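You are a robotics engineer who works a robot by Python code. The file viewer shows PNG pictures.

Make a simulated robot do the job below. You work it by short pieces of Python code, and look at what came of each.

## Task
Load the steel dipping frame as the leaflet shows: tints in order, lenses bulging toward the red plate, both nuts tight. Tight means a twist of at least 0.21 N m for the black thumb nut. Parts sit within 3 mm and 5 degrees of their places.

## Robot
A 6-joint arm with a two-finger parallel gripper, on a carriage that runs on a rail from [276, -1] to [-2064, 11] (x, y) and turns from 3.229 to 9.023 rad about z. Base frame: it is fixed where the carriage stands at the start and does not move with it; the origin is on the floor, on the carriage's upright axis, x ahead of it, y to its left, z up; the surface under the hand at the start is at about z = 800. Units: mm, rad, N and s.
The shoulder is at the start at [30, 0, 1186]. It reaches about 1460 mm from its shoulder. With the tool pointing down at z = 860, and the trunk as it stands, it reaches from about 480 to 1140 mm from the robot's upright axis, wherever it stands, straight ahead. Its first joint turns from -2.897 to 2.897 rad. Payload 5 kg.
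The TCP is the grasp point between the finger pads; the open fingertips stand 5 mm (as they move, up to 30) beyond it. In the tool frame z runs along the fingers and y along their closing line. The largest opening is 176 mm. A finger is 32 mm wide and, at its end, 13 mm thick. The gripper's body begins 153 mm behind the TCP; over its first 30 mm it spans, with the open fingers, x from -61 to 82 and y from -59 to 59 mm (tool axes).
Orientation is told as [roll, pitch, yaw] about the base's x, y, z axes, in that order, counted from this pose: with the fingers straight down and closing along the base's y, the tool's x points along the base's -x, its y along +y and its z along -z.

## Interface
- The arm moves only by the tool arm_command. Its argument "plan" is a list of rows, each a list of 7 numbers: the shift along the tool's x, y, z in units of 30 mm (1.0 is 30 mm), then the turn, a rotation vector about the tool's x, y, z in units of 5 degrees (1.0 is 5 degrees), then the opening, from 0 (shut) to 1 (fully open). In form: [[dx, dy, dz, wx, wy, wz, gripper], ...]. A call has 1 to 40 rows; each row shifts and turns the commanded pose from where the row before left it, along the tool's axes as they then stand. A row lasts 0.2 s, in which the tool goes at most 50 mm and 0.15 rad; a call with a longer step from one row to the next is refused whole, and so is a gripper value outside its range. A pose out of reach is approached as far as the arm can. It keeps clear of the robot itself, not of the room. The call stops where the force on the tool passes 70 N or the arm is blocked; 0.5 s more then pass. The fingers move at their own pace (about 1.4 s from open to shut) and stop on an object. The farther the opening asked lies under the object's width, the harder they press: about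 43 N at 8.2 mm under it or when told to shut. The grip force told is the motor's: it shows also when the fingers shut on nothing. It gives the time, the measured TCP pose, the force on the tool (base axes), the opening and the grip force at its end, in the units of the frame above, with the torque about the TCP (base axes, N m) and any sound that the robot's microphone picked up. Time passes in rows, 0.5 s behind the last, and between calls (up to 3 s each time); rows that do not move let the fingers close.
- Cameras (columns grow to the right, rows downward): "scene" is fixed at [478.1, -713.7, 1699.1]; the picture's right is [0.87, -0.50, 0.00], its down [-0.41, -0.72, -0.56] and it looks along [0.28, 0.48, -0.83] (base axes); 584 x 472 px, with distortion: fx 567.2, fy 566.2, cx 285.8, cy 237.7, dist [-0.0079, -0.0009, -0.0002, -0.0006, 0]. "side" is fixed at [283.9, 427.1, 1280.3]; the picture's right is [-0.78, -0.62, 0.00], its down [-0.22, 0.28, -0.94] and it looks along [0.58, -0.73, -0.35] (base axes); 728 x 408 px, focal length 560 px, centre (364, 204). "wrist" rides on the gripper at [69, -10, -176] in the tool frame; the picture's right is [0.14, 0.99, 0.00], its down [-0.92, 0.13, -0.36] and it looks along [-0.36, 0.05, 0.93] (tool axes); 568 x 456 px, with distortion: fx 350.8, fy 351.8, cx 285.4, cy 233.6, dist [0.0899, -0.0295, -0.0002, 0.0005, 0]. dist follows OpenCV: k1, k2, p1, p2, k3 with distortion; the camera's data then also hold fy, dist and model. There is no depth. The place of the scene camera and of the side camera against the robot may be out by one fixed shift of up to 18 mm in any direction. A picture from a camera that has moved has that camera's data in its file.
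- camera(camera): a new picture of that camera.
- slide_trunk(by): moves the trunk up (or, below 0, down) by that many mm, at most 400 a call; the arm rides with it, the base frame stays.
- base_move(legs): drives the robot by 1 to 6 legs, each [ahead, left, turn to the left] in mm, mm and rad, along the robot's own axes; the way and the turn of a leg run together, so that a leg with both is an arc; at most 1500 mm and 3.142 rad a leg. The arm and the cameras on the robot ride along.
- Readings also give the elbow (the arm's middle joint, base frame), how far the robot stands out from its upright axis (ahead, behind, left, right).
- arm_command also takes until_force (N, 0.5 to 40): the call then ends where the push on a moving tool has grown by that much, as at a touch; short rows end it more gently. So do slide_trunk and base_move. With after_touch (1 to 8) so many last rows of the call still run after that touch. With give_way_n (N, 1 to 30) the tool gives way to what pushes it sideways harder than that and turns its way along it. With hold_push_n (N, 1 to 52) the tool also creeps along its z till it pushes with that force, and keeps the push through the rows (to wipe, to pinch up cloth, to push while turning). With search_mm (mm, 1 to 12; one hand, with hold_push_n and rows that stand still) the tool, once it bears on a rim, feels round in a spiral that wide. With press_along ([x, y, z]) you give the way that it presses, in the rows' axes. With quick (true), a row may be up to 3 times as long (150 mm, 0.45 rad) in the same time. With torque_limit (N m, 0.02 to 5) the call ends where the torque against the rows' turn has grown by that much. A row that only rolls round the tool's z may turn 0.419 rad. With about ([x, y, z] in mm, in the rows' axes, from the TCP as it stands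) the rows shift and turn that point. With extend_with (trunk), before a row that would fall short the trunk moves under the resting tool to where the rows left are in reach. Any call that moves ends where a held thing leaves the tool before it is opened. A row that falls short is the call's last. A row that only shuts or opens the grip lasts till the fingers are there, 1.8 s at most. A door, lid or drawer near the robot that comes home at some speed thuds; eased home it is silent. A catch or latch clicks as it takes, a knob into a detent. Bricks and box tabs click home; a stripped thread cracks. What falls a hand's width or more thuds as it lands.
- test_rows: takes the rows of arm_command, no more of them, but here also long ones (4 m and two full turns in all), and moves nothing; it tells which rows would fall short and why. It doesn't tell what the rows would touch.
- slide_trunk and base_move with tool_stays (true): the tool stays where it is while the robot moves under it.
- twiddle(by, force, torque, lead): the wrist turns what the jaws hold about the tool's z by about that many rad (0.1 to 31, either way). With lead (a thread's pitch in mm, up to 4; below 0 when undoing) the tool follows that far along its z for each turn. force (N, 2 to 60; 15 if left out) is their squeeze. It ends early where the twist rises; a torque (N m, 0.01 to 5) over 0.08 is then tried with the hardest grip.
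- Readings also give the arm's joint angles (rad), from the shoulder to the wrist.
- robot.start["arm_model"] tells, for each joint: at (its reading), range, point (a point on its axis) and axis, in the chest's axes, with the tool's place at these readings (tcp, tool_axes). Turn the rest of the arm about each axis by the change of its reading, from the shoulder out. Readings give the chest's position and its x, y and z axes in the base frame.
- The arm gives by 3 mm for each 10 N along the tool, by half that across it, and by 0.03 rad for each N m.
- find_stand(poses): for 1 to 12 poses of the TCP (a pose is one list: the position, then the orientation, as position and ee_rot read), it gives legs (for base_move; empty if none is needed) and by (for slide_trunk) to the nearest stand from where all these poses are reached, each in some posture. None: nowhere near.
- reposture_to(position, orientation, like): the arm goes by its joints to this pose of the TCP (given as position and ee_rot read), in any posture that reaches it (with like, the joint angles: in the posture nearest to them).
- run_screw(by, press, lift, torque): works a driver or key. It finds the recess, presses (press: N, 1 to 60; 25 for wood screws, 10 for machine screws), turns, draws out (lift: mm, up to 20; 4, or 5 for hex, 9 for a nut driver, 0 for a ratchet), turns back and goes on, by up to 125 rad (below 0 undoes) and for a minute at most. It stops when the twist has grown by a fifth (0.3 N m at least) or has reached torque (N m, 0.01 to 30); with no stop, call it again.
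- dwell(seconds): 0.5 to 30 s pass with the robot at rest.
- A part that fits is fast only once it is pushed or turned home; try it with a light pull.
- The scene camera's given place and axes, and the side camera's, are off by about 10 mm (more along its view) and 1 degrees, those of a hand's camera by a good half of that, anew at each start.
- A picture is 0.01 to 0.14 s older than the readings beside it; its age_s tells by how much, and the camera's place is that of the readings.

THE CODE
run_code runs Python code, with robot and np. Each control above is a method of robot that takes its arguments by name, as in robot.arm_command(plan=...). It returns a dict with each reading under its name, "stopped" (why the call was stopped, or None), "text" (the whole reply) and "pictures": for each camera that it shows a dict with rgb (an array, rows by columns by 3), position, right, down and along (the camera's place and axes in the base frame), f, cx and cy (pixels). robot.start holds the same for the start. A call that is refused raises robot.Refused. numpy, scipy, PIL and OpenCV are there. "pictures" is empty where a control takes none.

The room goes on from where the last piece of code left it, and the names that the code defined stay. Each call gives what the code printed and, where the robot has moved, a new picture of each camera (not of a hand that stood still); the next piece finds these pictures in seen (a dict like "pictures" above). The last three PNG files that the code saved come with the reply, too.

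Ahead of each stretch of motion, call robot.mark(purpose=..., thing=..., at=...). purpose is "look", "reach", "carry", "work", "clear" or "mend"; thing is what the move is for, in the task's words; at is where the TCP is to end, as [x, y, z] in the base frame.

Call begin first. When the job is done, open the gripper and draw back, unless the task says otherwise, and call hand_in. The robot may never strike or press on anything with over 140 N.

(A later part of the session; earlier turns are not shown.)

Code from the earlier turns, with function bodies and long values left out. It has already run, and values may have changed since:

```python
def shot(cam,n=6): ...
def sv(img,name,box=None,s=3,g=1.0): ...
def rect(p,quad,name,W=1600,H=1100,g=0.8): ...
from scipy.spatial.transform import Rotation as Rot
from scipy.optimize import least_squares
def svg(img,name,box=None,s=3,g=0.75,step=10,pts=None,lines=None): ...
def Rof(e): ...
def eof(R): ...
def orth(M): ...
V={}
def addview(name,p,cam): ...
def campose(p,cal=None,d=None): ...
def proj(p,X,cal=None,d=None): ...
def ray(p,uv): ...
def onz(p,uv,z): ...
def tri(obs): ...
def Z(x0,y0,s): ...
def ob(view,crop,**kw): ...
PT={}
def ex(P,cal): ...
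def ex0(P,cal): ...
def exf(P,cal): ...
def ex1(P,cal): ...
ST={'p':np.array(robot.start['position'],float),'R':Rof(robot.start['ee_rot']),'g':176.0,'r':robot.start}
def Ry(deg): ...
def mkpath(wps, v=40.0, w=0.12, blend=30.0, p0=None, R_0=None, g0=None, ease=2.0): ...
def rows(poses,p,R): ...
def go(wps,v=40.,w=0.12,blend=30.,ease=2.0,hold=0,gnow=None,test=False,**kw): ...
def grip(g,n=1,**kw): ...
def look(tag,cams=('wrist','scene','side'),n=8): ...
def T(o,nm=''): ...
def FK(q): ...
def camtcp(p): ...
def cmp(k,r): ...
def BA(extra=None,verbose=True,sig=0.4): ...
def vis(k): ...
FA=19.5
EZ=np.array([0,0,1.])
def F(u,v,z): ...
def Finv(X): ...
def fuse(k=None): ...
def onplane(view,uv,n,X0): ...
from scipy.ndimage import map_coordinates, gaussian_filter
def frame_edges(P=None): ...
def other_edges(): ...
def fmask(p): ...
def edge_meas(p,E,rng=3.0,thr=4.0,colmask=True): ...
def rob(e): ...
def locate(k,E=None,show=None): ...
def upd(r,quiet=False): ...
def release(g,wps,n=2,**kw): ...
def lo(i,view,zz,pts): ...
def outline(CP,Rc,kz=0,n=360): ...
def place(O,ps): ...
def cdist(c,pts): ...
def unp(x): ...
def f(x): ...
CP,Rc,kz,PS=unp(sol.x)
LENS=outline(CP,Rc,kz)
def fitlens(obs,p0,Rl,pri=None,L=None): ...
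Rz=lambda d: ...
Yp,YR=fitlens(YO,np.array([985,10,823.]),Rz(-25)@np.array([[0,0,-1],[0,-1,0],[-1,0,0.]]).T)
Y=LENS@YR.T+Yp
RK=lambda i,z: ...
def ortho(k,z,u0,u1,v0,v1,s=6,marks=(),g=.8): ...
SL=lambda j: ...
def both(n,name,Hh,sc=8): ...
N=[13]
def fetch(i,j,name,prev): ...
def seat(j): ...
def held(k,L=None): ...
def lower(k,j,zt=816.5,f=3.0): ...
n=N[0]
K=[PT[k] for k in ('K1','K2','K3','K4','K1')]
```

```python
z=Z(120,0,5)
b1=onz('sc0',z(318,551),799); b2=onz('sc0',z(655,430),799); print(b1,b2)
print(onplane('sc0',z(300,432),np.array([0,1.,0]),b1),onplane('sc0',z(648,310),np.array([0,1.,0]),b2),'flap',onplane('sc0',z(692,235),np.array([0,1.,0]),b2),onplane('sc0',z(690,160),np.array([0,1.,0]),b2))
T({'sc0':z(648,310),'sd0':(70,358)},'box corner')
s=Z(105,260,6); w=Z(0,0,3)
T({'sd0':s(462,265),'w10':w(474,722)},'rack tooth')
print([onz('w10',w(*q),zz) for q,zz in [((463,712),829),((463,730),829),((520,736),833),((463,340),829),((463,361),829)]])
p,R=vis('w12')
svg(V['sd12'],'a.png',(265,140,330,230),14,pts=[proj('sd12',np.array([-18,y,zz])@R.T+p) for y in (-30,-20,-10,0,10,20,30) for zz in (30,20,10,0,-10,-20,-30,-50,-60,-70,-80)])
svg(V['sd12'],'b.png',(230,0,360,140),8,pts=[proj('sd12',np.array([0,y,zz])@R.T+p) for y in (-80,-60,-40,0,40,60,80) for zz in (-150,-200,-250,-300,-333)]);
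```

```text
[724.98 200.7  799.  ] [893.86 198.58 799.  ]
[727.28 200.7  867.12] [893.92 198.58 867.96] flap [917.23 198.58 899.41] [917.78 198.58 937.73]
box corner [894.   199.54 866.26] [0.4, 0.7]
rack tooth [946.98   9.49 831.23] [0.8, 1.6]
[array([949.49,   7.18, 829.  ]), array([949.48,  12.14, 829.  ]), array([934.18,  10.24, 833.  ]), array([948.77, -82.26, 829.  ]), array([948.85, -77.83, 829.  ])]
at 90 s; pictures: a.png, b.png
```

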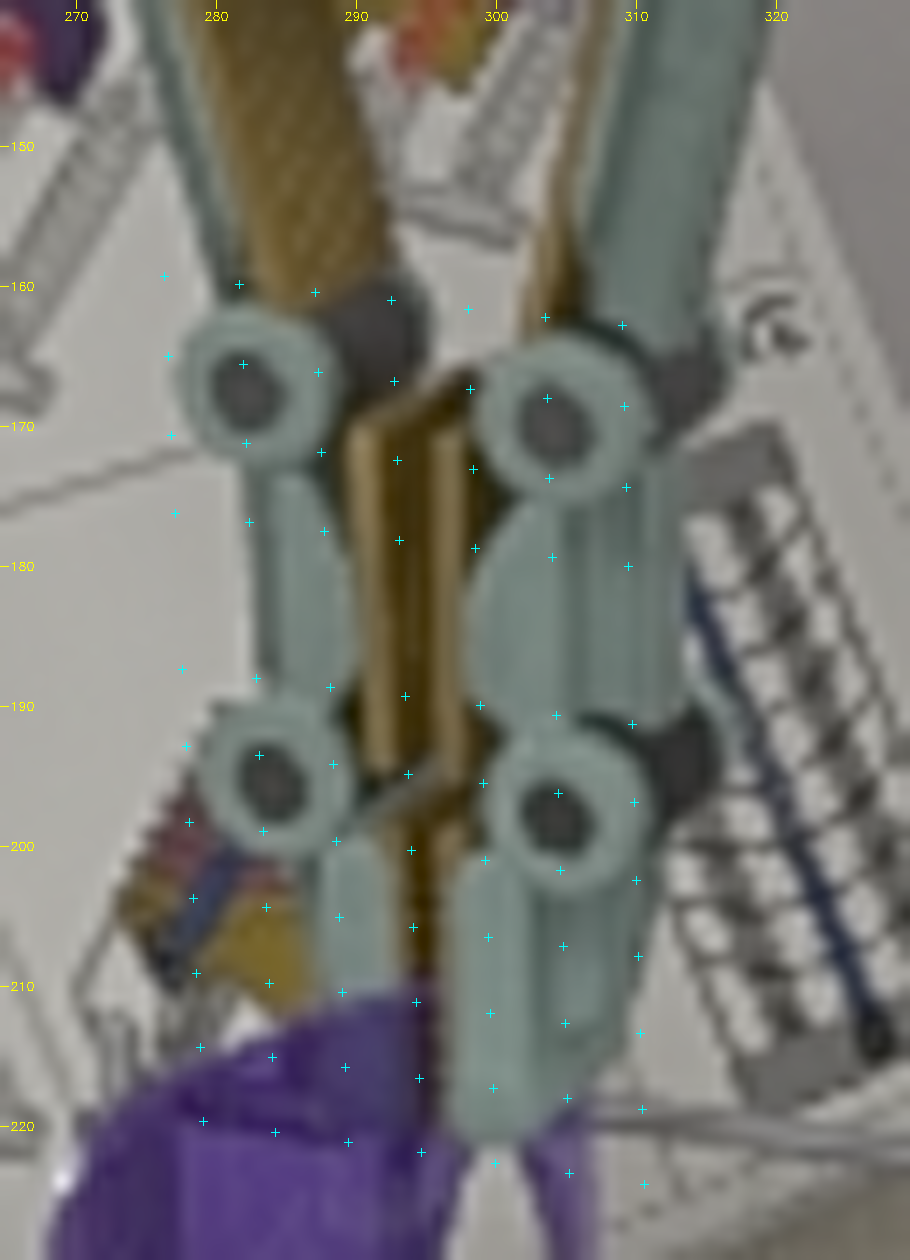

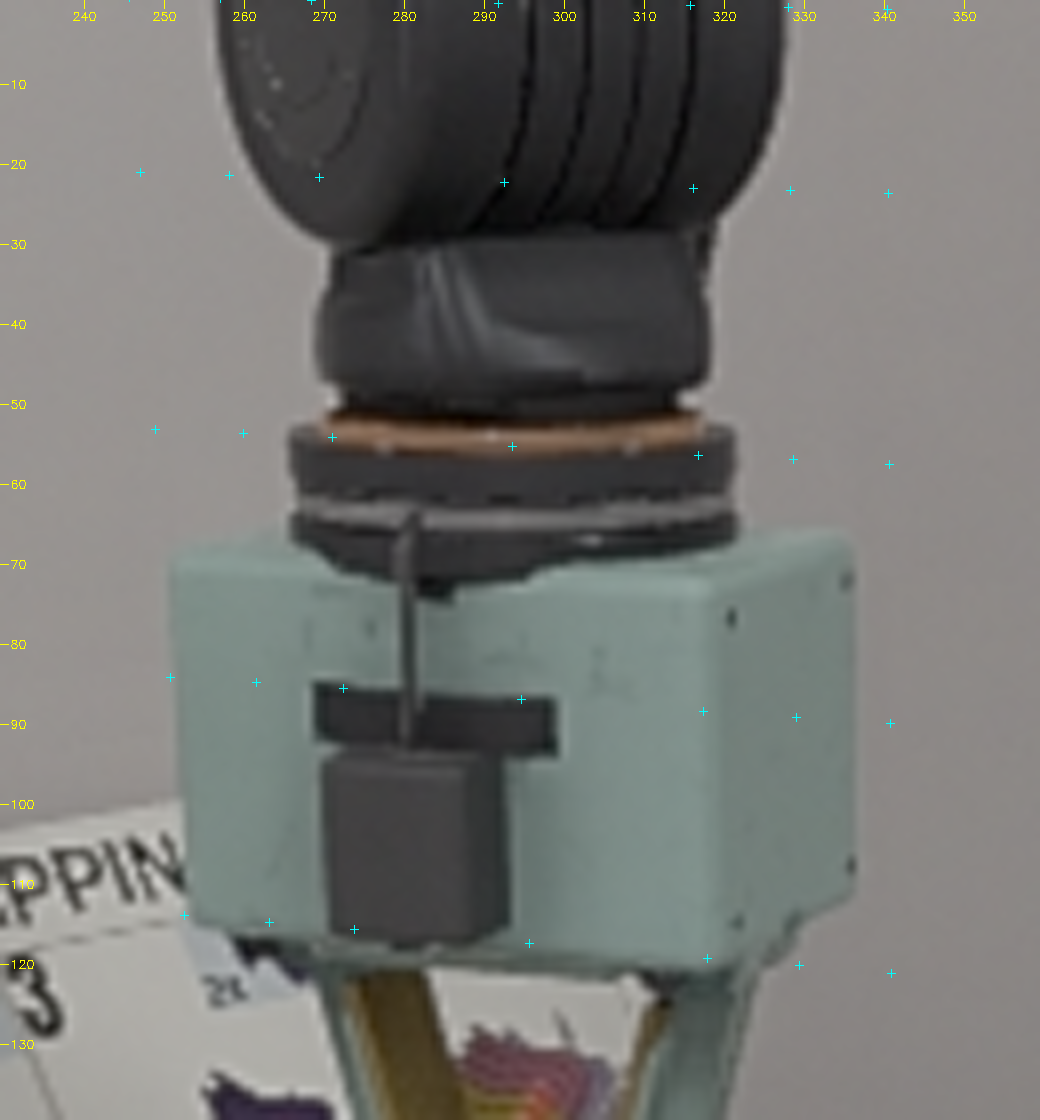

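```python
def sil(k,curve,rng=3,step=6,sat=True,inset=0.0):
    p=V[k]; im=p['rgbf']; ch=gaussian_filter((im[...,0]+im[...,1])/2-im[...,2],.6); H,W=ch.shape; c=proj(k,curve); out=[]; ts=np.arange(-rng-1,rng+1.01,.25)
    m=fmask(p) if p['cam']=='wrist' else np.zeros((H,W))
    for i in range(0,len(c)-1,step):
        q=c[i]
        if not(6<q[0]<W-7 and 6<q[1]<H-7) or m[int(q[1]),int(q[0])]: continue
        d=c[i+1]-c[i-1 if i else -2]; d/=np.linalg.norm(d); nn=np.array([-d[1],d[0]])
        pr=map_coordinates(ch,[q[1]+ts*nn[1],q[0]+ts*nn[0]],order=1); gr=pr[6:]-pr[:-6]; j=np.argmax(abs(gr))
        if abs(gr[j])>15 and 0<j<len(gr)-1: out.append(q+nn*(ts[3:-3][j]+np.sign(gr[j])*inset))
    return out
YO2={'w10':sil('w10',Y,inset=.7),'w11':sil('w11',Y,inset=.7),'sd28':sil('sd28',Y,inset=.6),'sc10':sil('sc10',Y,inset=.3),'w15':sil('w15',Y,inset=.8),'w18':sil('w18',Y,inset=.8)}
print({k:len(v) for k,v in YO2.items()}); YO2={k:v for k,v in YO2.items() if len(v)}
Yp,YR=fitlens(YO2,Yp,YR); Y=LENS@YR.T+Yp; print(Yp,YR,Y[:,2].min(),Y[np.argmax(LENS[:,1])],Y[np.argmin(LENS[:,1])])
def IK(p,R,q0):
    q=np.array(q0,float); idx=[0,1,3,4,5,6]
    def f(x):
        q[idx]=x; a,A=FK(q); return np.r_[a-p,300*Rot.from_matrix(A@R.T).as_rotvec()]
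    s=least_squares(f,q[idx].copy(),method='lm'); q[idx]=s.x; return q
def track(poses,q=None,every=3):
    q=np.array(ST['r']['joint angles']) if q is None else q; mx=0
    for i,(p,R,g) in enumerate(poses):
        qn=IK(p,R,q); mx=np.maximum(mx,abs(qn-q)); q=qn
        if i%every==0 or i==len(poses)-1: print(i,q,'tcp',p.round(0),'wrist',(p-333*R[:,2]).round(0))
    print('max step',mx); return q
up=YR[:,2].copy(); up[2]=0; up/=np.linalg.norm(up); e=np.cross(up,EZ); print(up,e)
S_G=16.; th=np.radians(22.5); al=np.arcsin(S_G/Rc)
zt=-up*np.cos(th)-EZ*np.sin(th); xt=-e; yt=np.cross(zt,xt); RP=np.array([xt,yt,zt]).T
RP=RP@Rz(0); print(RP)
for sg in (1,-1):
    Q=RP@Rz(sg*5); 
    if Q[2,0]>0: RP5=Q
print(RP5)
G=Yp+e*S_G
p=ST['p']; pre=G+up*45+EZ*40
poses,_,_=mkpath([(np.r_[p[:2],955],None,12),(pre+[-25,0,90],RP5,15),(pre,None,15)],v=35,w=.1,blend=30)
q=track(poses)
Rend=Ry(FA-90)
poses2,_,_=mkpath([(pre+[-10,0,110],None,0),(F(-87,16,1010),Rend,0),(F(-87,16,930),Rend,0)],v=35,w=.12,blend=30,p0=pre,R_0=RP5)
track(poses2,q);
```

```text
{'w10': 58, 'w11': 48, 'sd28': 59, 'sc10': 60, 'w15': 27, 'w18': 24}
fit [ 0.28  1.41 -1.11 -1.1  -1.87 -0.95] 0.7722255454427284
[987.03   9.   820.15] [[ 0.   -0.44 -0.9 ]
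 [-0.01 -0.9   0.44]
 [-1.    0.01 -0.  ]] 797.5675242668588 [975.87 -69.3  798.86] [1041.9    65.47  797.57]
[-0.9   0.44  0.  ] [ 0.44  0.9  -0.  ]
[[-0.44 -0.34  0.83]
 [-0.9   0.17 -0.41]
 [ 0.   -0.92 -0.38]]
[[-0.41 -0.38  0.83]
 [-0.91  0.09 -0.41]
 [ 0.08 -0.92 -0.38]]
0 [ 0.34  0.82  0.    1.7   0.    0.62 -2.27] tcp [ 801. -276.  910.] wrist [ 798. -275. 1242.]
3 [ 0.31  0.73  0.    1.8   0.05  0.48 -2.2 ] tcp [ 815. -240.  954.] wrist [ 769. -234. 1284.]
6 [ 0.21  0.69  0.    1.98  0.04  0.08 -1.97] tcp [ 843. -172.  953.] wrist [ 717. -146. 1261.]
9 [ 0.07  0.71  0.    2.11  0.36 -0.34 -2.03] tcp [ 870. -103.  952.] wrist [ 676.  -48. 1217.]
12 [-0.09  0.79  0.    2.16  0.52 -0.73 -1.88] tcp [898. -34. 951.] wrist [ 653.   56. 1158.]
15 [-0.25  0.92  0.    2.11  0.73 -1.06 -1.76] tcp [925.  31. 947.] wrist [ 650.  161. 1084.]
18 [-0.27  1.06  0.    2.    0.75 -1.12 -1.71] tcp [951.  43. 868.] wrist [675. 179. 996.]
19 [-0.27  1.08  0.    1.99  0.75 -1.13 -1.71] tcp [954.  43. 860.] wrist [677. 179. 988.]
max step [0.06 0.05 0.   0.07 0.37 0.14 0.29]
0 [-0.27  1.06  0.    2.    0.75 -1.12 -1.71] tcp [953.  43. 869.] wrist [677. 179. 996.]
3 [-0.27  0.91  0.    2.07  0.77 -1.06 -1.77] tcp [942.  38. 961.] wrist [ 666.  174. 1089.]
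6 [-0.27  0.86  0.    2.03  1.05 -0.95 -1.7 ] tcp [921.   2. 975.] wrist [ 686.  181. 1129.]
9 [-0.23  0.82  0.    1.99  1.33 -0.84 -1.68] tcp [897. -41. 981.] wrist [ 714.  163. 1170.]
12 [-0.17  0.77  0.    1.93  1.64 -0.75 -1.72] tcp [873. -84. 986.] wrist [ 745.  123. 1214.]
15 [-0.08  0.73  0.    1.88  1.98 -0.68 -1.82] tcp [ 849. -127.  992.] wrist [ 773.   59. 1258.]
18 [ 0.03  0.7   0.    1.82  2.35 -0.65 -1.96] tcp [ 825. -170.  997.] wrist [ 791.  -26. 1296.]
21 [ 0.16  0.68  0.    1.78  2.72 -0.66 -2.11] tcp [ 802. -212. 1003.] wrist [ 794. -127. 1325.]
24 [ 0.3   0.68  0.    1.75  3.05 -0.7  -2.23] tcp [ 779. -253. 1006.] wrist [ 780. -234. 1339.]
27 [ 0.35  0.75  0.    1.77  3.14 -0.62 -2.26] tcp [ 771. -267.  939.] wrist [ 771. -267. 1272.]
28 [ 0.35  0.76  0.    1.77  3.14 -0.61 -2.26] tcp [ 771. -267.  930.] wrist [ 771. -267. 1263.]
max step [0.05 0.05 0.   0.03 0.12 0.05 0.05]
at 90 s; pictures: none, as the robot has not moved
```

```python
def jpath(wps,q0,q1,f0=0.1,f1=0.9,N_=None,v=30,blend=35,g0=None):
    poses,p,R=mkpath([(a,None,g) for a,g in wps],v=v,blend=blend,g0=g0); n=len(poses); out=[]; q=np.array(q0,float)
    for i,(a,_,g) in enumerate(poses):
        t=np.clip(((i+1)/n-f0)/(f1-f0),0,1); t=.5*t+.5*(3*t*t-2*t**3)
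        q[4:]=np.array(q0)[4:]*(1-t)+np.array(q1)[4:]*t
        def f(x): q[[0,1,3]]=x; return FK(q)[0]-a
        q[[0,1,3]]=least_squares(f,q[[0,1,3]].copy(),method='lm').x; out.append((a,FK(q)[1],g))
    return out,p,R
def handpts(o):
    P={}; tip=28.
    for s_ in (1,-1):
        P['tip%d'%s_]=np.array([[x,s_*(o/2+y),zz] for x in np.linspace(-16,16,9) for y,zz in [(0,tip),(10,tip),(13,tip-3),(13,tip-15),(15,tip-30)]])
        for nm,yc,zc,r in (('k1',17.1,-16.5,10.5),('k2',18.6,-66.5,11)):
            P[nm+str(s_)]=np.array([[x,s_*(o/2+yc+r*np.cos(t)),zc+r*np.sin(t)] for x in np.linspace(-20,20,9) for t in np.linspace(0,6.28,24)])
    P['body']=np.array([[x,y,zz] for x in np.linspace(-42,42,7) for y in (-59,0,59) for zz in np.linspace(-153,-230,6)])
    P['cam']=np.array([[x,y,zz] for x in (-62,82,105) for y in (-30,20) for zz in (-153,-215)])
    u_=np.random.RandomState(0).randn(300,3); P['wrist']=u_/np.linalg.norm(u_,axis=1)[:,None]*66+[0,0,-333]
    return P
OB={'table':([690,-600,700],[1230,480,799]),'plate':([712,-105,799],[952.7,35,801.8]),'rackL':([713,7,799],[949.6,13,834]),'rackR':([713,-83,799],[949.6,-77,834]),'box':([724,198,799],[897,420,868]),'lid':([885,198,799],[925,420,1080])}
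def clear(p,R,o):
    out={}
    for nm,X in handpts(o).items():
        X=X@R.T+p
        for k,(a,b) in OB.items():
            d=np.maximum(np.array(a)-X,X-np.array(b)); dd=np.linalg.norm(np.maximum(d,0),axis=1)+np.minimum(d.max(1),0); out[nm+'/'+k]=dd.min()
    return out
Yp=np.array([986.9,8.4,822.0]); a_=np.radians(-25.6); up=-np.array([np.cos(a_),np.sin(a_),0]); e=np.cross(up,EZ); YR=np.array([-EZ,-e,up]).T; Y=LENS@YR.T+Yp
zt=-up*np.cos(th)-EZ*np.sin(th); RP=np.array([-e,np.cross(zt,-e),zt]).T; RP5=RP@Rz(-4)
print(RP5)
OP=16.
tipin=Yp+e*S_G-up*14; tipin[2]=799+14.5
GP=tipin-RP5@np.array([0,OP/2,28]); print('grasp tcp',GP)
for back in (0,10,20,40):
    print(back,{k:round(float(v),1) for k,v in clear(GP-zt*back,RP5,OP).items() if v<22})
PRE=GP-zt*24+EZ*2
q0=IK(ST['p'],ST['R'],ST['r']['joint angles']); q1=IK(PRE,RP5,q); print(q0,q1)
p=ST['p']; ST['g']=12
PO,p_,R_=jpath([(np.r_[p[:2],965],12),(PRE+[0,-10,125],OP),(PRE,OP)],q0,q1,.1,.9,v=27)
track(PO,q0); pl=rows(PO,p_,R_); print(np.abs(np.array(pl)).max(0),max(np.linalg.norm(r[3:6]) for r in pl)*5/57.3)
print([ (min(c,key=c.get),round(float(min(c.values())))) for c in [clear(*x) for x in PO[-10:]]])
print(robot.test_rows(plan=pl)['text'])
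```

```text
[[-0.41 -0.37  0.83]
 [-0.91  0.1  -0.4 ]
 [ 0.06 -0.92 -0.38]]
grasp tcp [986.11  27.14 831.59]
0 {'tip1/table': 2.6, 'tip1/plate': 19.6, 'tip1/rackL': 19.9, 'k11/table': 4.1, 'k11/plate': 3.9, 'k11/rackL': 6.3, 'k21/table': 21.3, 'k21/plate': 21.2, 'k21/rackL': 20.7}
10 {'tip1/table': 6.5, 'tip1/plate': 16.5, 'tip1/rackL': 13.2, 'k11/table': 7.9, 'k11/plate': 6.7, 'k11/rackL': 6.5}
20 {'tip1/table': 10.3, 'tip1/plate': 17.8, 'tip1/rackL': 11.1, 'k11/table': 11.7, 'k11/plate': 10.9, 'k11/rackL': 8.7}
40 {'tip1/table': 17.9, 'tip1/plate': 18.4, 'tip1/rackL': 12.3, 'k11/table': 19.4, 'k11/plate': 19.0, 'k11/rackL': 16.7, 'body/box': 21.2}
[ 0.34  0.83  0.    1.7   0.    0.61 -2.27] [-0.25  1.11  0.    1.96  0.72 -1.12 -1.69]
0 [ 0.34  0.82  0.    1.7   0.    0.61 -2.27] tcp [ 801. -276.  908.] wrist [ 797. -274. 1241.]
3 [ 0.32  0.71  0.    1.8   0.06  0.48 -2.23] tcp [ 815. -250.  965.] wrist [ 764. -242. 1294.]
6 [ 0.23  0.69  0.    1.92  0.18  0.18 -2.13] tcp [ 853. -180.  966.] wrist [ 737. -163. 1277.]
9 [ 0.1   0.7   0.    2.03  0.33 -0.19 -2.  ] tcp [ 892. -109.  967.] wrist [ 708.  -69. 1242.]
12 [-0.05  0.76  0.    2.08  0.49 -0.57 -1.88] tcp [930. -39. 967.] wrist [ 692.   35. 1188.]
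15 [-0.19  0.89  0.    2.05  0.63 -0.91 -1.76] tcp [965.  26. 949.] wrist [ 691.  129. 1107.]
18 [-0.25  1.07  0.    1.98  0.72 -1.12 -1.69] tcp [966.  35. 869.] wrist [687. 168. 993.]
20 [-0.25  1.11  0.    1.96  0.72 -1.12 -1.69] tcp [966.  37. 843.] wrist [689. 170. 970.]
max step [0.05 0.06 0.   0.04 0.05 0.13 0.04]
[0.87 0.82 0.85 0.93 0.38 0.64 0.09] 0.09851442357245972
[('tip1/rackR', 101), ('tip1/rackR', 104), ('tip1/rackL', 101), ('cam/lid', 92), ('cam/lid', 70), ('cam/lid', 61), ('k11/rackL', 37), ('k11/rackL', 14), ('k11/rackL', 10), ('k11/rackL', 10)]
every row is in reach
at 90 s; pictures: scene, wrist, side
```

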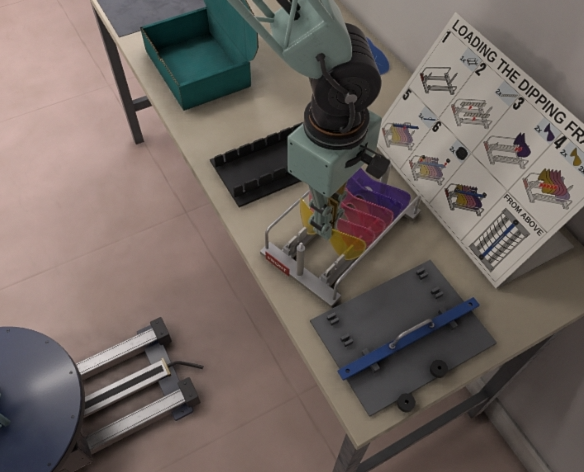

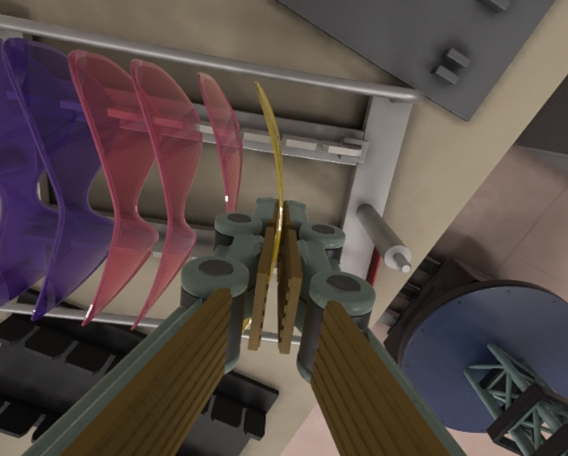

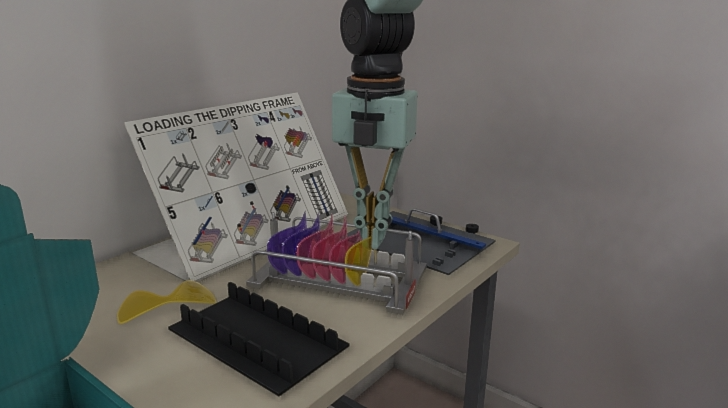

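```python
robot.mark(purpose='clear',thing='first yellow lens',at=list(ST['p']))
p1=ST['p'].copy(); grip(12); p=ST['p']=(ST['p']+p1)/2
robot.mark(purpose='reach',thing='lying yellow lens',at=list(GP))
q0=IK(ST['p'],ST['R'],ST['r']['joint angles']); E1=PRE+[0,0,24]; q1=IK(E1,RP5,q1)
PO,p_,R_=jpath([(np.r_[p[:2],968],12),(PRE+[0,-10,125],OP),(E1,OP)],q0,q1,.12,.95,v=26)
PO[0]=(PO[0][0],R_,12);PO[1]=(PO[1][0],R_,12)
r=robot.arm_command(plan=rows(PO,p_,R_)); ST['g']=OP; upd(r); print(r['joint angles'],q1,ST['p']-E1,np.degrees(Rot.from_matrix(ST['R']@RP5.T).as_rotvec()),r['chest position'])
N[0]+=1; n=N[0]; look(n); cmp('w%d'%n,r)
def handlines(k,p,R,o):
    L=[]
    for s_ in (1,-1):
        L.append(proj(k,np.array([[-16,s_*o/2,-14],[-16,s_*o/2,28],[16,s_*o/2,28],[16,s_*o/2,-14]])@R.T+p))
        for x in (-20,20): L.append(proj(k,np.array([[x,s_*(o/2+17.1+10.5*np.cos(t)),-16.5+10.5*np.sin(t)] for t in np.linspace(0,6.29,24)])@R.T+p))
    return L
p,R=fuse('w%d'%n)
svg(V['sd%d'%n],'a.png',(100,230,260,350),8,lines=[proj('sd0',Y)]+handlines('sd0',p,R,r['opening']))
svg(V['w%d'%n],'b.png',None,2.5,step=20,lines=[proj('w%d'%n,Y)]+[proj('w%d'%n,np.linspace(a,b,10)) for a,b,_ in other_edges()[4:6]]);
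```

```text
t 90.4 p [ 800.54 -275.46  897.64] rot [ -0.34   0.23 110.29] F [0.0, 0.1, 0.9] M [0.02, -0.01, -0.03] open 12.0 gf 0.1 stop:  {'mean force': [-0.49, 0.25, 1.4]}
t 95.1 p [966.16  37.64 866.6 ] rot [-67.67   3.5   65.83] F [-0.3, 0.9, -0.1] M [0.01, 0.0, -0.03] open 14.8 gf 0.0 stop:  {}
[-0.253, 1.072, 0.0, 1.977, 0.726, -1.114, -1.702] [-0.25  1.07  0.    1.98  0.73 -1.11 -1.71] [ 0.05  0.92 -0.17] [ 0.09 -0.35 -0.06] [0.3, -0.4, 1185.9]
cam in tool [  68.08  -10.08 -176.  ] [-17.56 -15.21  80.92]
w29 read [965.4  38.  865.8] [-67.67   3.5   65.83] FK [966.92  37.28 867.4 ] [-67.8    3.45  65.87] cam [967.    38.57 867.32] [-67.69   3.5   65.98]
at 95 s; pictures: scene, wrist, side, a.png, b.png
```

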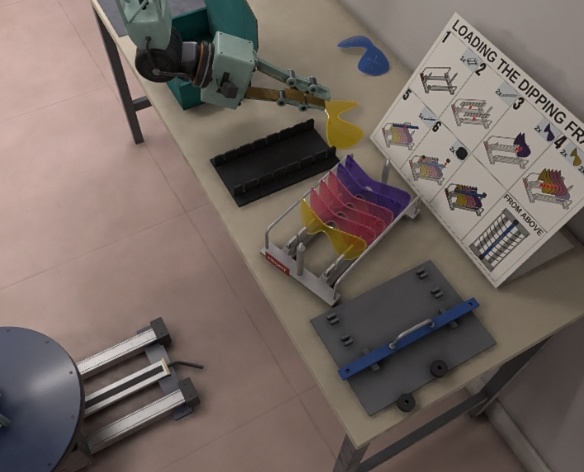

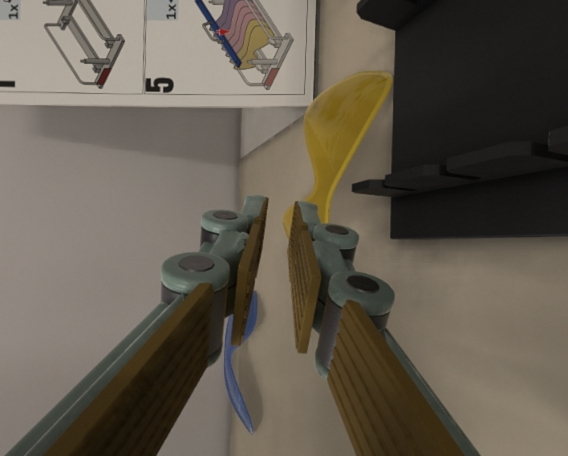

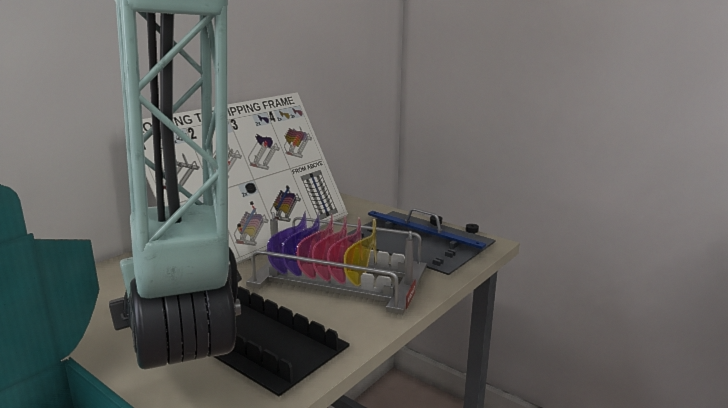

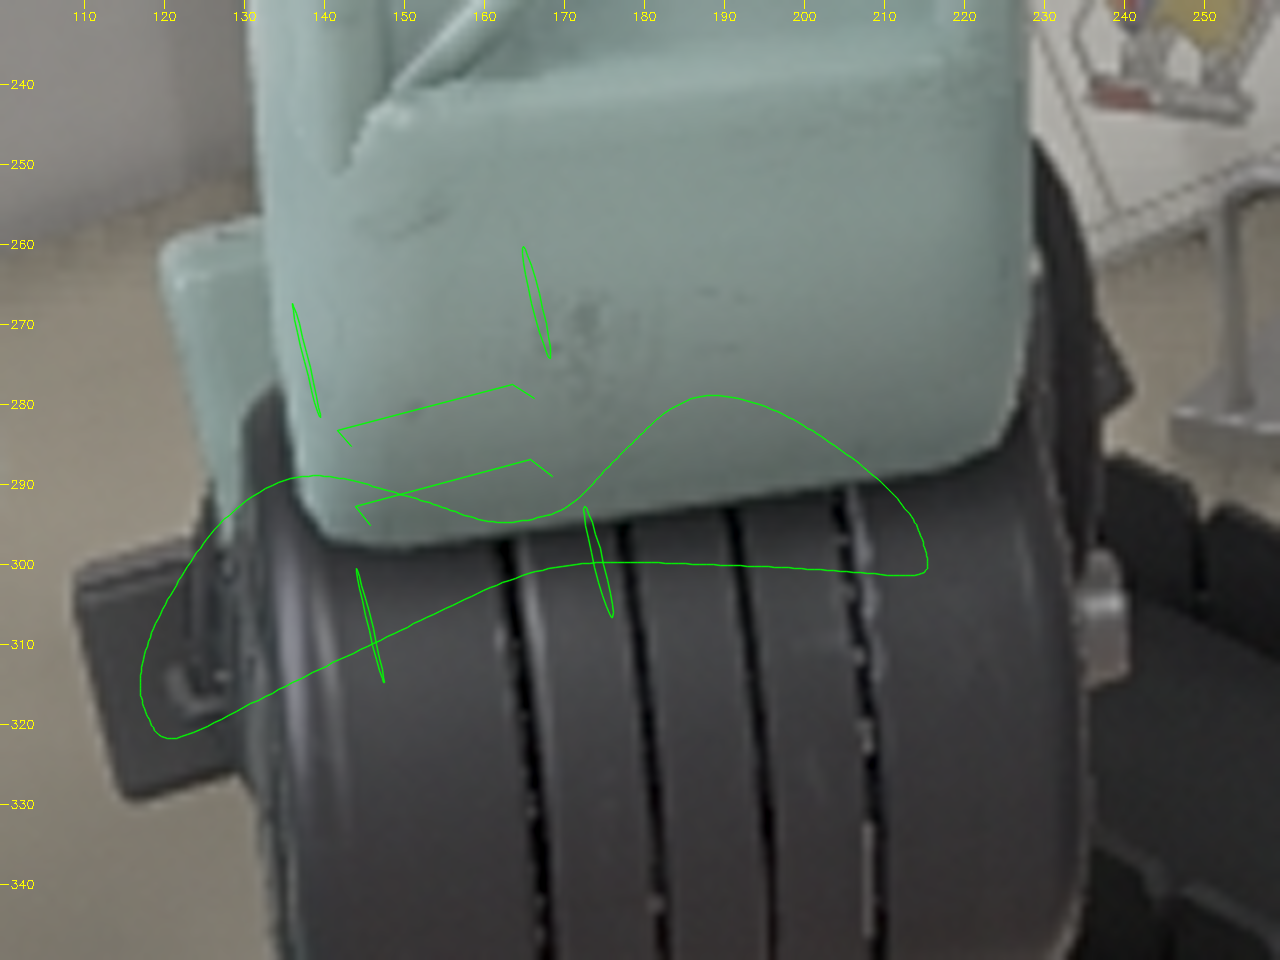

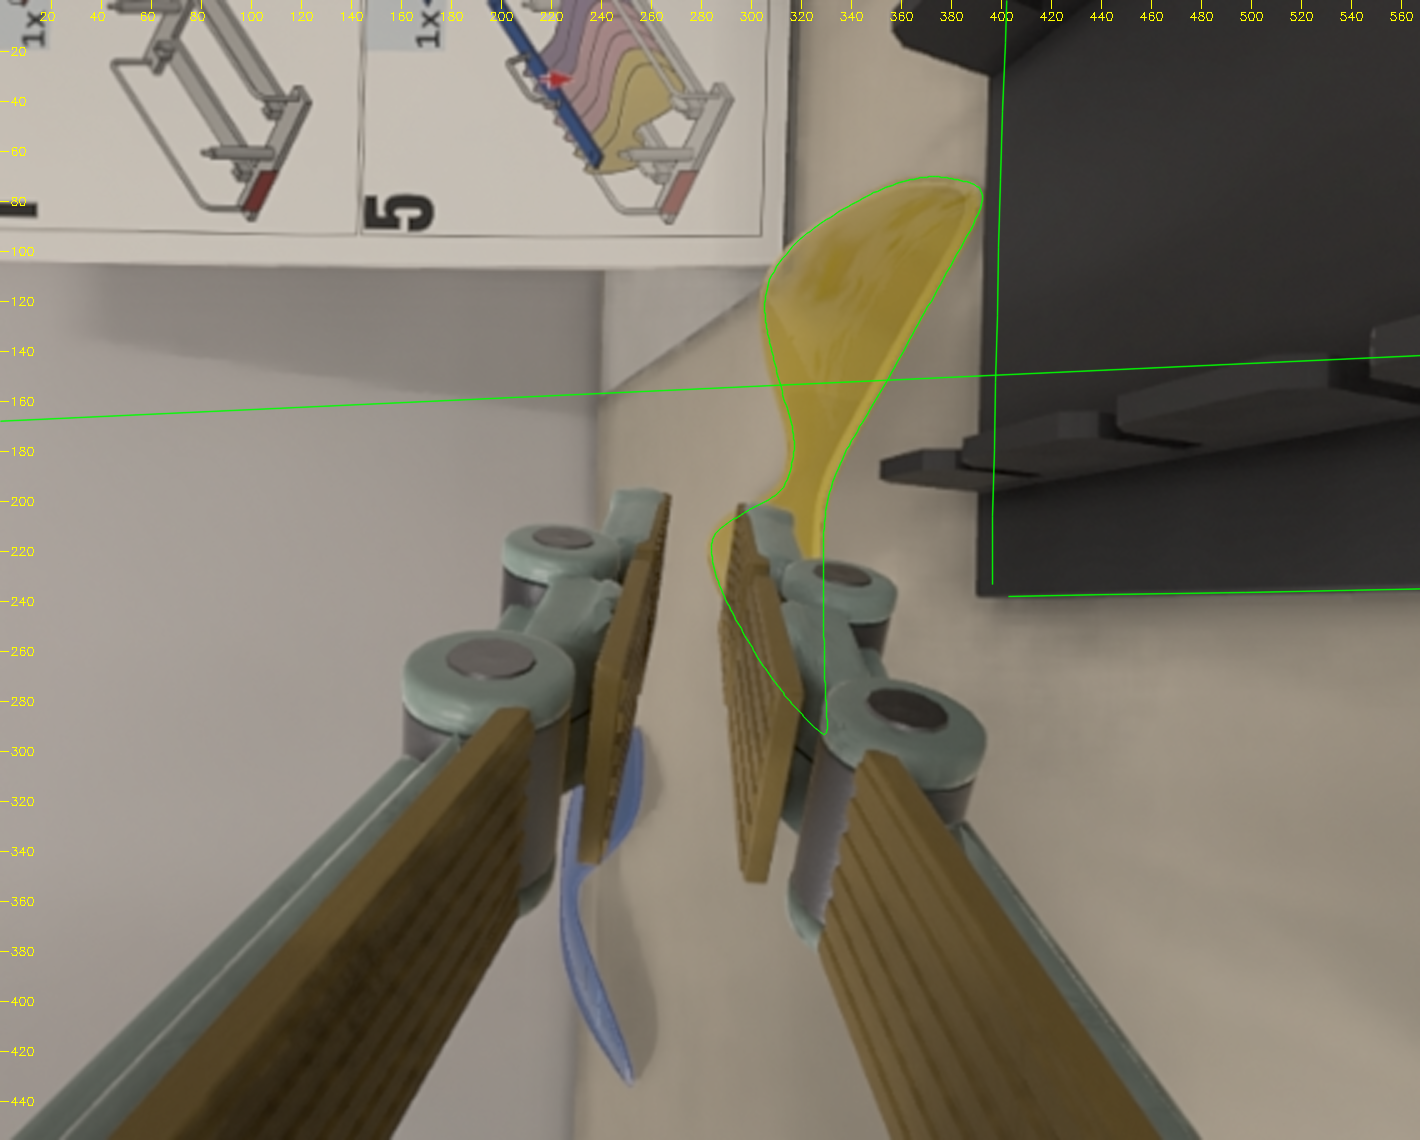

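```python
k='w29'; w=Z(0,0,2.5)
def locpts(k,pts,extra=None,sc=np.array([3,3,3,.002,.002,.002])):
    p=V[k]; X=np.array([a for a,b in pts]); Q=np.array([b for a,b in pts])
    def f(y):
        r=[rob(((proj(p,X,None,y*sc)-Q)/.6).ravel()),y]
        if extra: r.append(extra(y*sc))
        return np.concatenate(r)
    s=least_squares(f,p['d']/sc); p['d']=s.x*sc; print(k,p['d'][:3],np.degrees(p['d'][3:]),(proj(p,X)-Q).ravel(),'tcp',vis(k)[0]); return vis(k)
sp=np.array(sil(k,Y,rng=4,inset=1.6))
locpts(k,[(PT['K4'],w(977,595)),(PT['LL'],w(783,266)),(np.array([949.5,7.2,829]),w(880,462)),(np.array([949.5,12.1,829]),w(880,479))],lambda d:rob(cdist(proj(V[k],Y,None,d),sp)/1.0)*.5)
p,R=vis(k); print(p-fuse(k)[0])
svg(V['sc29'],'a.png',(265,55,375,155),10,lines=[proj('sc0',Y)]+handlines('sc0',p,R,14.8))
svg(V[k],'b.png',(230,40,430,260),5,step=20,lines=[proj(k,Y)],pts=[proj(k,PT['K4']),proj(k,PT['LL'])]);
```

```text
w29 [ 0.84  0.23 -3.21] [-0.02 -0.02 -0.03] [ 2.51  0.08  3.8   1.87  5.22 -0.82  5.06  1.74] tcp [963.77  38.96 867.95]
[-2.67  1.01  1.11]
at 95 s; pictures: a.png, b.png
```

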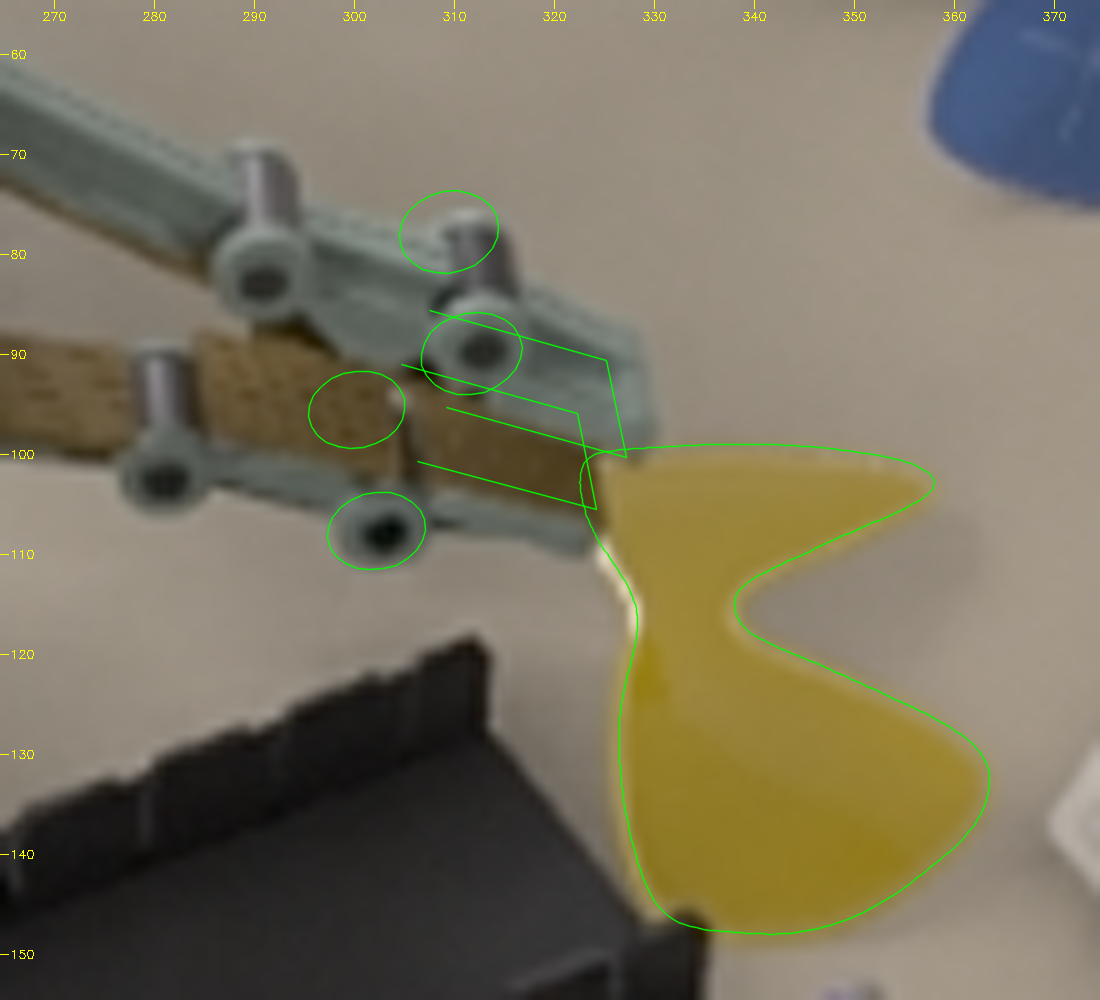

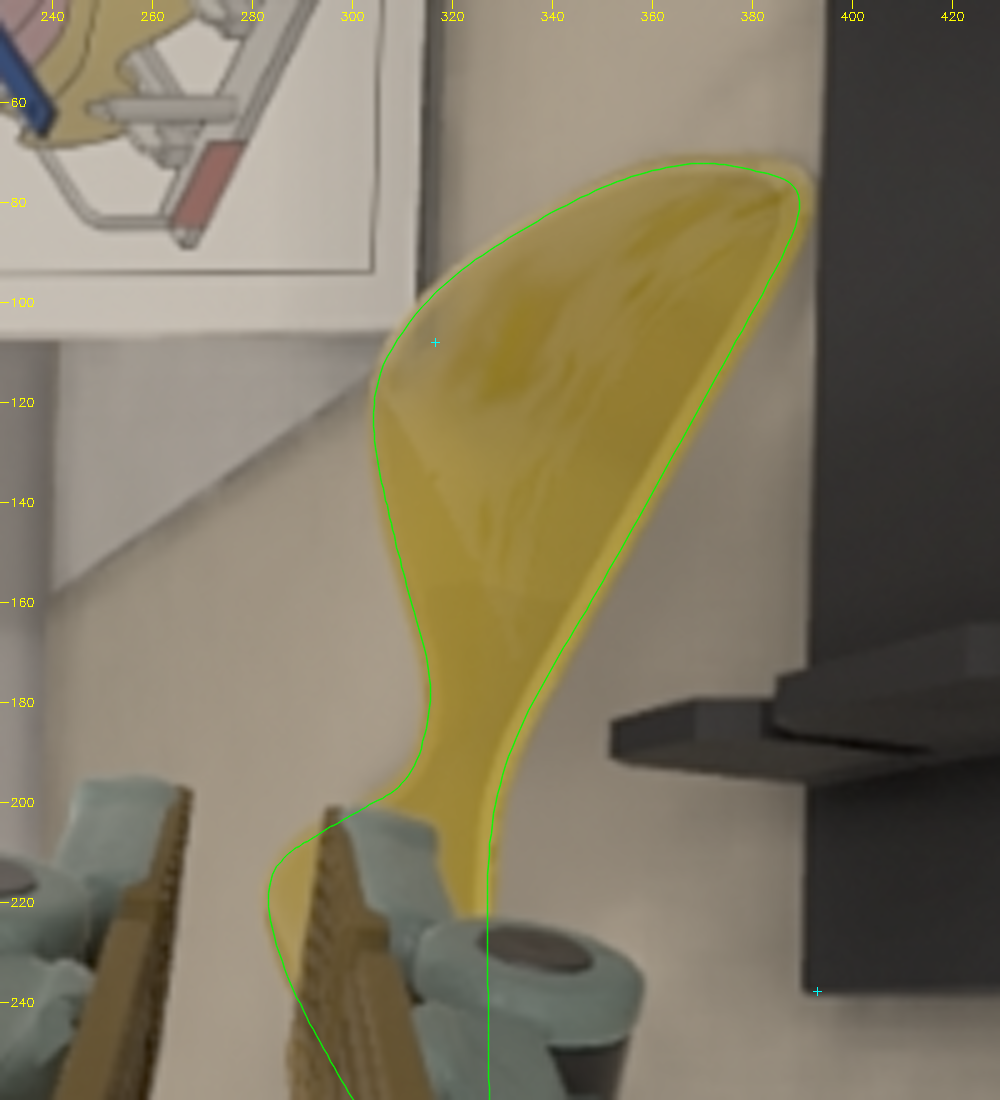

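```python
fuse('w29'); ST['p']=np.array([965,38.5,867.4])
go([(PRE+[0,0,-3],RP5,OP),(GP+[0,0,-.3],None,OP)],v=4.5,blend=5,ease=2,until_force=2.5)
N[0]+=1; n=N[0]; look(n); k='w%d'%n; cmp(k,ST['r']); V[k]['d']=np.array([.6,.2,-2,0,0,0.]); p,R=vis(k)
svg(V['sc%d'%n],'a.png',(275,70,375,155),10,lines=[proj('sc0',Y)])
svg(V[k],'b.png',(210,40,430,360),4,step=20,lines=[proj(k,Y)],pts=[proj(k,PT['K4']),proj(k,PT['LL'])]);
```

```text
t 98.2 p [985.69  26.18 831.03] rot [-67.04   3.9   65.89] F [0.5, 0.1, 0.4] M [-0.01, 0.01, 0.03] open 14.8 gf 0.1 stop:  {}
   rows 14 err [-0.41 -0.96 -0.26] [-0.02  0.43 -0.07]
cam in tool [  68.72   -8.18 -176.19] [-17.54 -15.16  80.92]
w30 read [984.9  26.5 830.5] [-67.04   3.9   65.89] FK [986.49  25.87 831.56] [-67.1    3.88  65.89] cam [985.37  26.65 830.03] [-67.01   3.94  65.98]
at 98 s; pictures: scene, wrist, side, a.png, b.png
```

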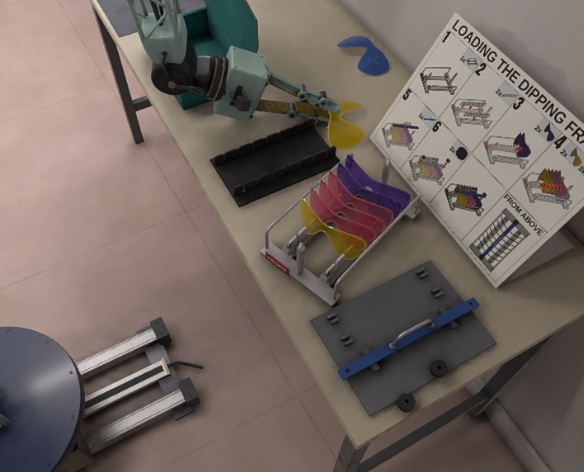

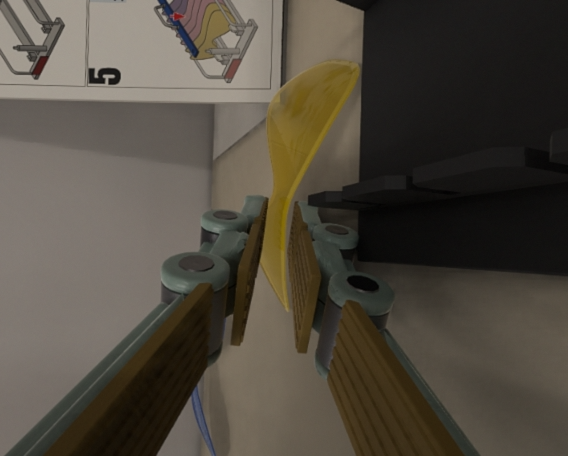

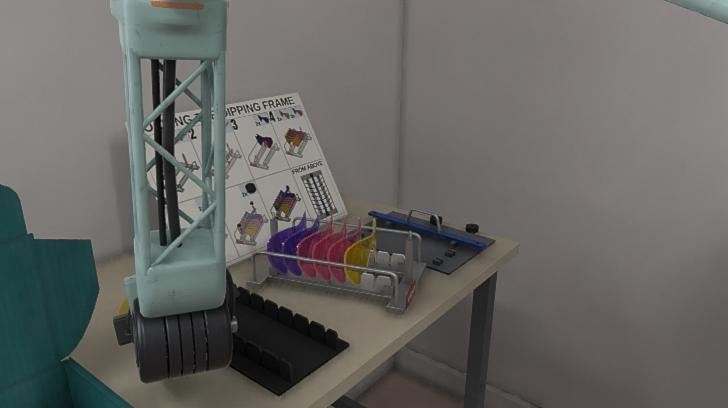

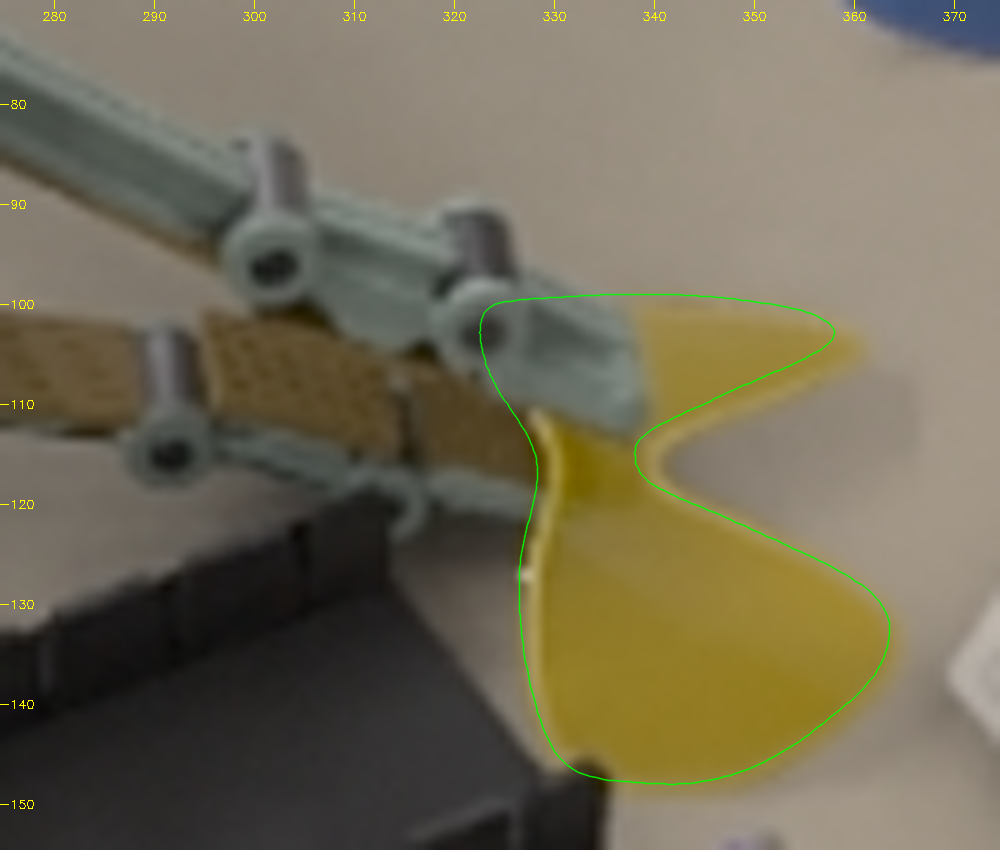

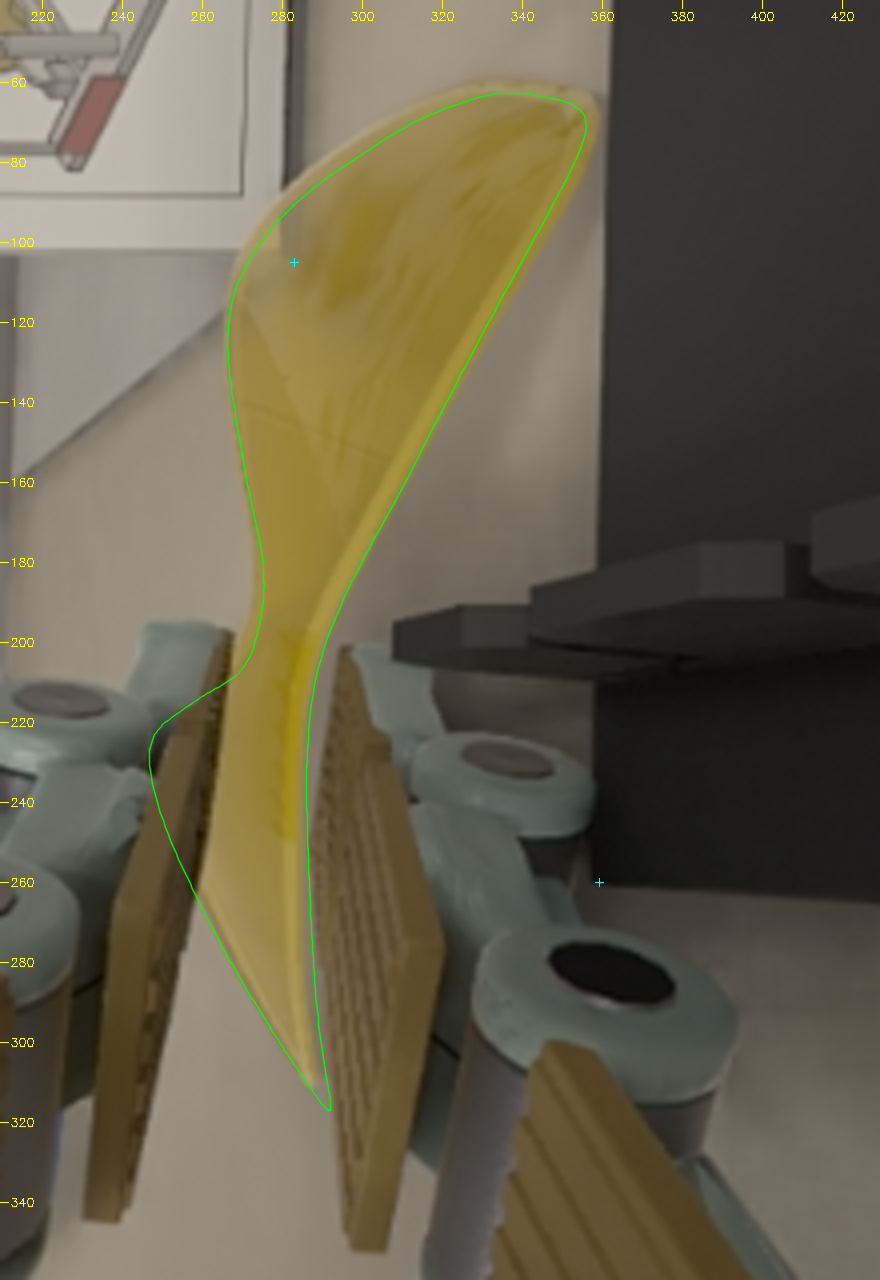

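```python
p,R=fuse('w30')
robot.mark(purpose='carry',thing='lying yellow lens',at=list(F(SL(1)-6,-16,903)))
PO=[(p+EZ*h-up*a,R,g) for h,a,g in [(2,1,16),(3.5,2.5,10),(6,3.5,6.5),(10,3.5,3),(15,3.5,0),(21,3,0),(28,2,0)]]
r=robot.arm_command(plan=rows(PO,p,R)); ST['g']=0; upd(r)
N[0]+=1; n=N[0]; look(n); k='w%d'%n; cmp(k,ST['r'])
svg(V['sc%d'%n],'a.png',(275,60,375,155),10)
svg(V[k],'b.png',(210,20,430,360),4,step=20);
```

```text
t 100.1 p [988.73  25.46 857.43] rot [-67.04   3.9   65.89] F [1.0, 0.1, -0.2] M [0.02, -0.04, -0.01] open 3.0 gf 36.8 stop:  {}
cam in tool [  68.66  -10.2  -175.44] [-17.41 -15.18  81.03]
w31 read [988.5  24.5 856.4] [-67.04   3.9   65.89] FK [988.95  26.41 858.46] [-67.02   3.95  66.06] cam [989.96  25.22 858.33] [-67.06   3.89  65.96]
at 100 s; pictures: scene, wrist, side, a.png, b.png
```

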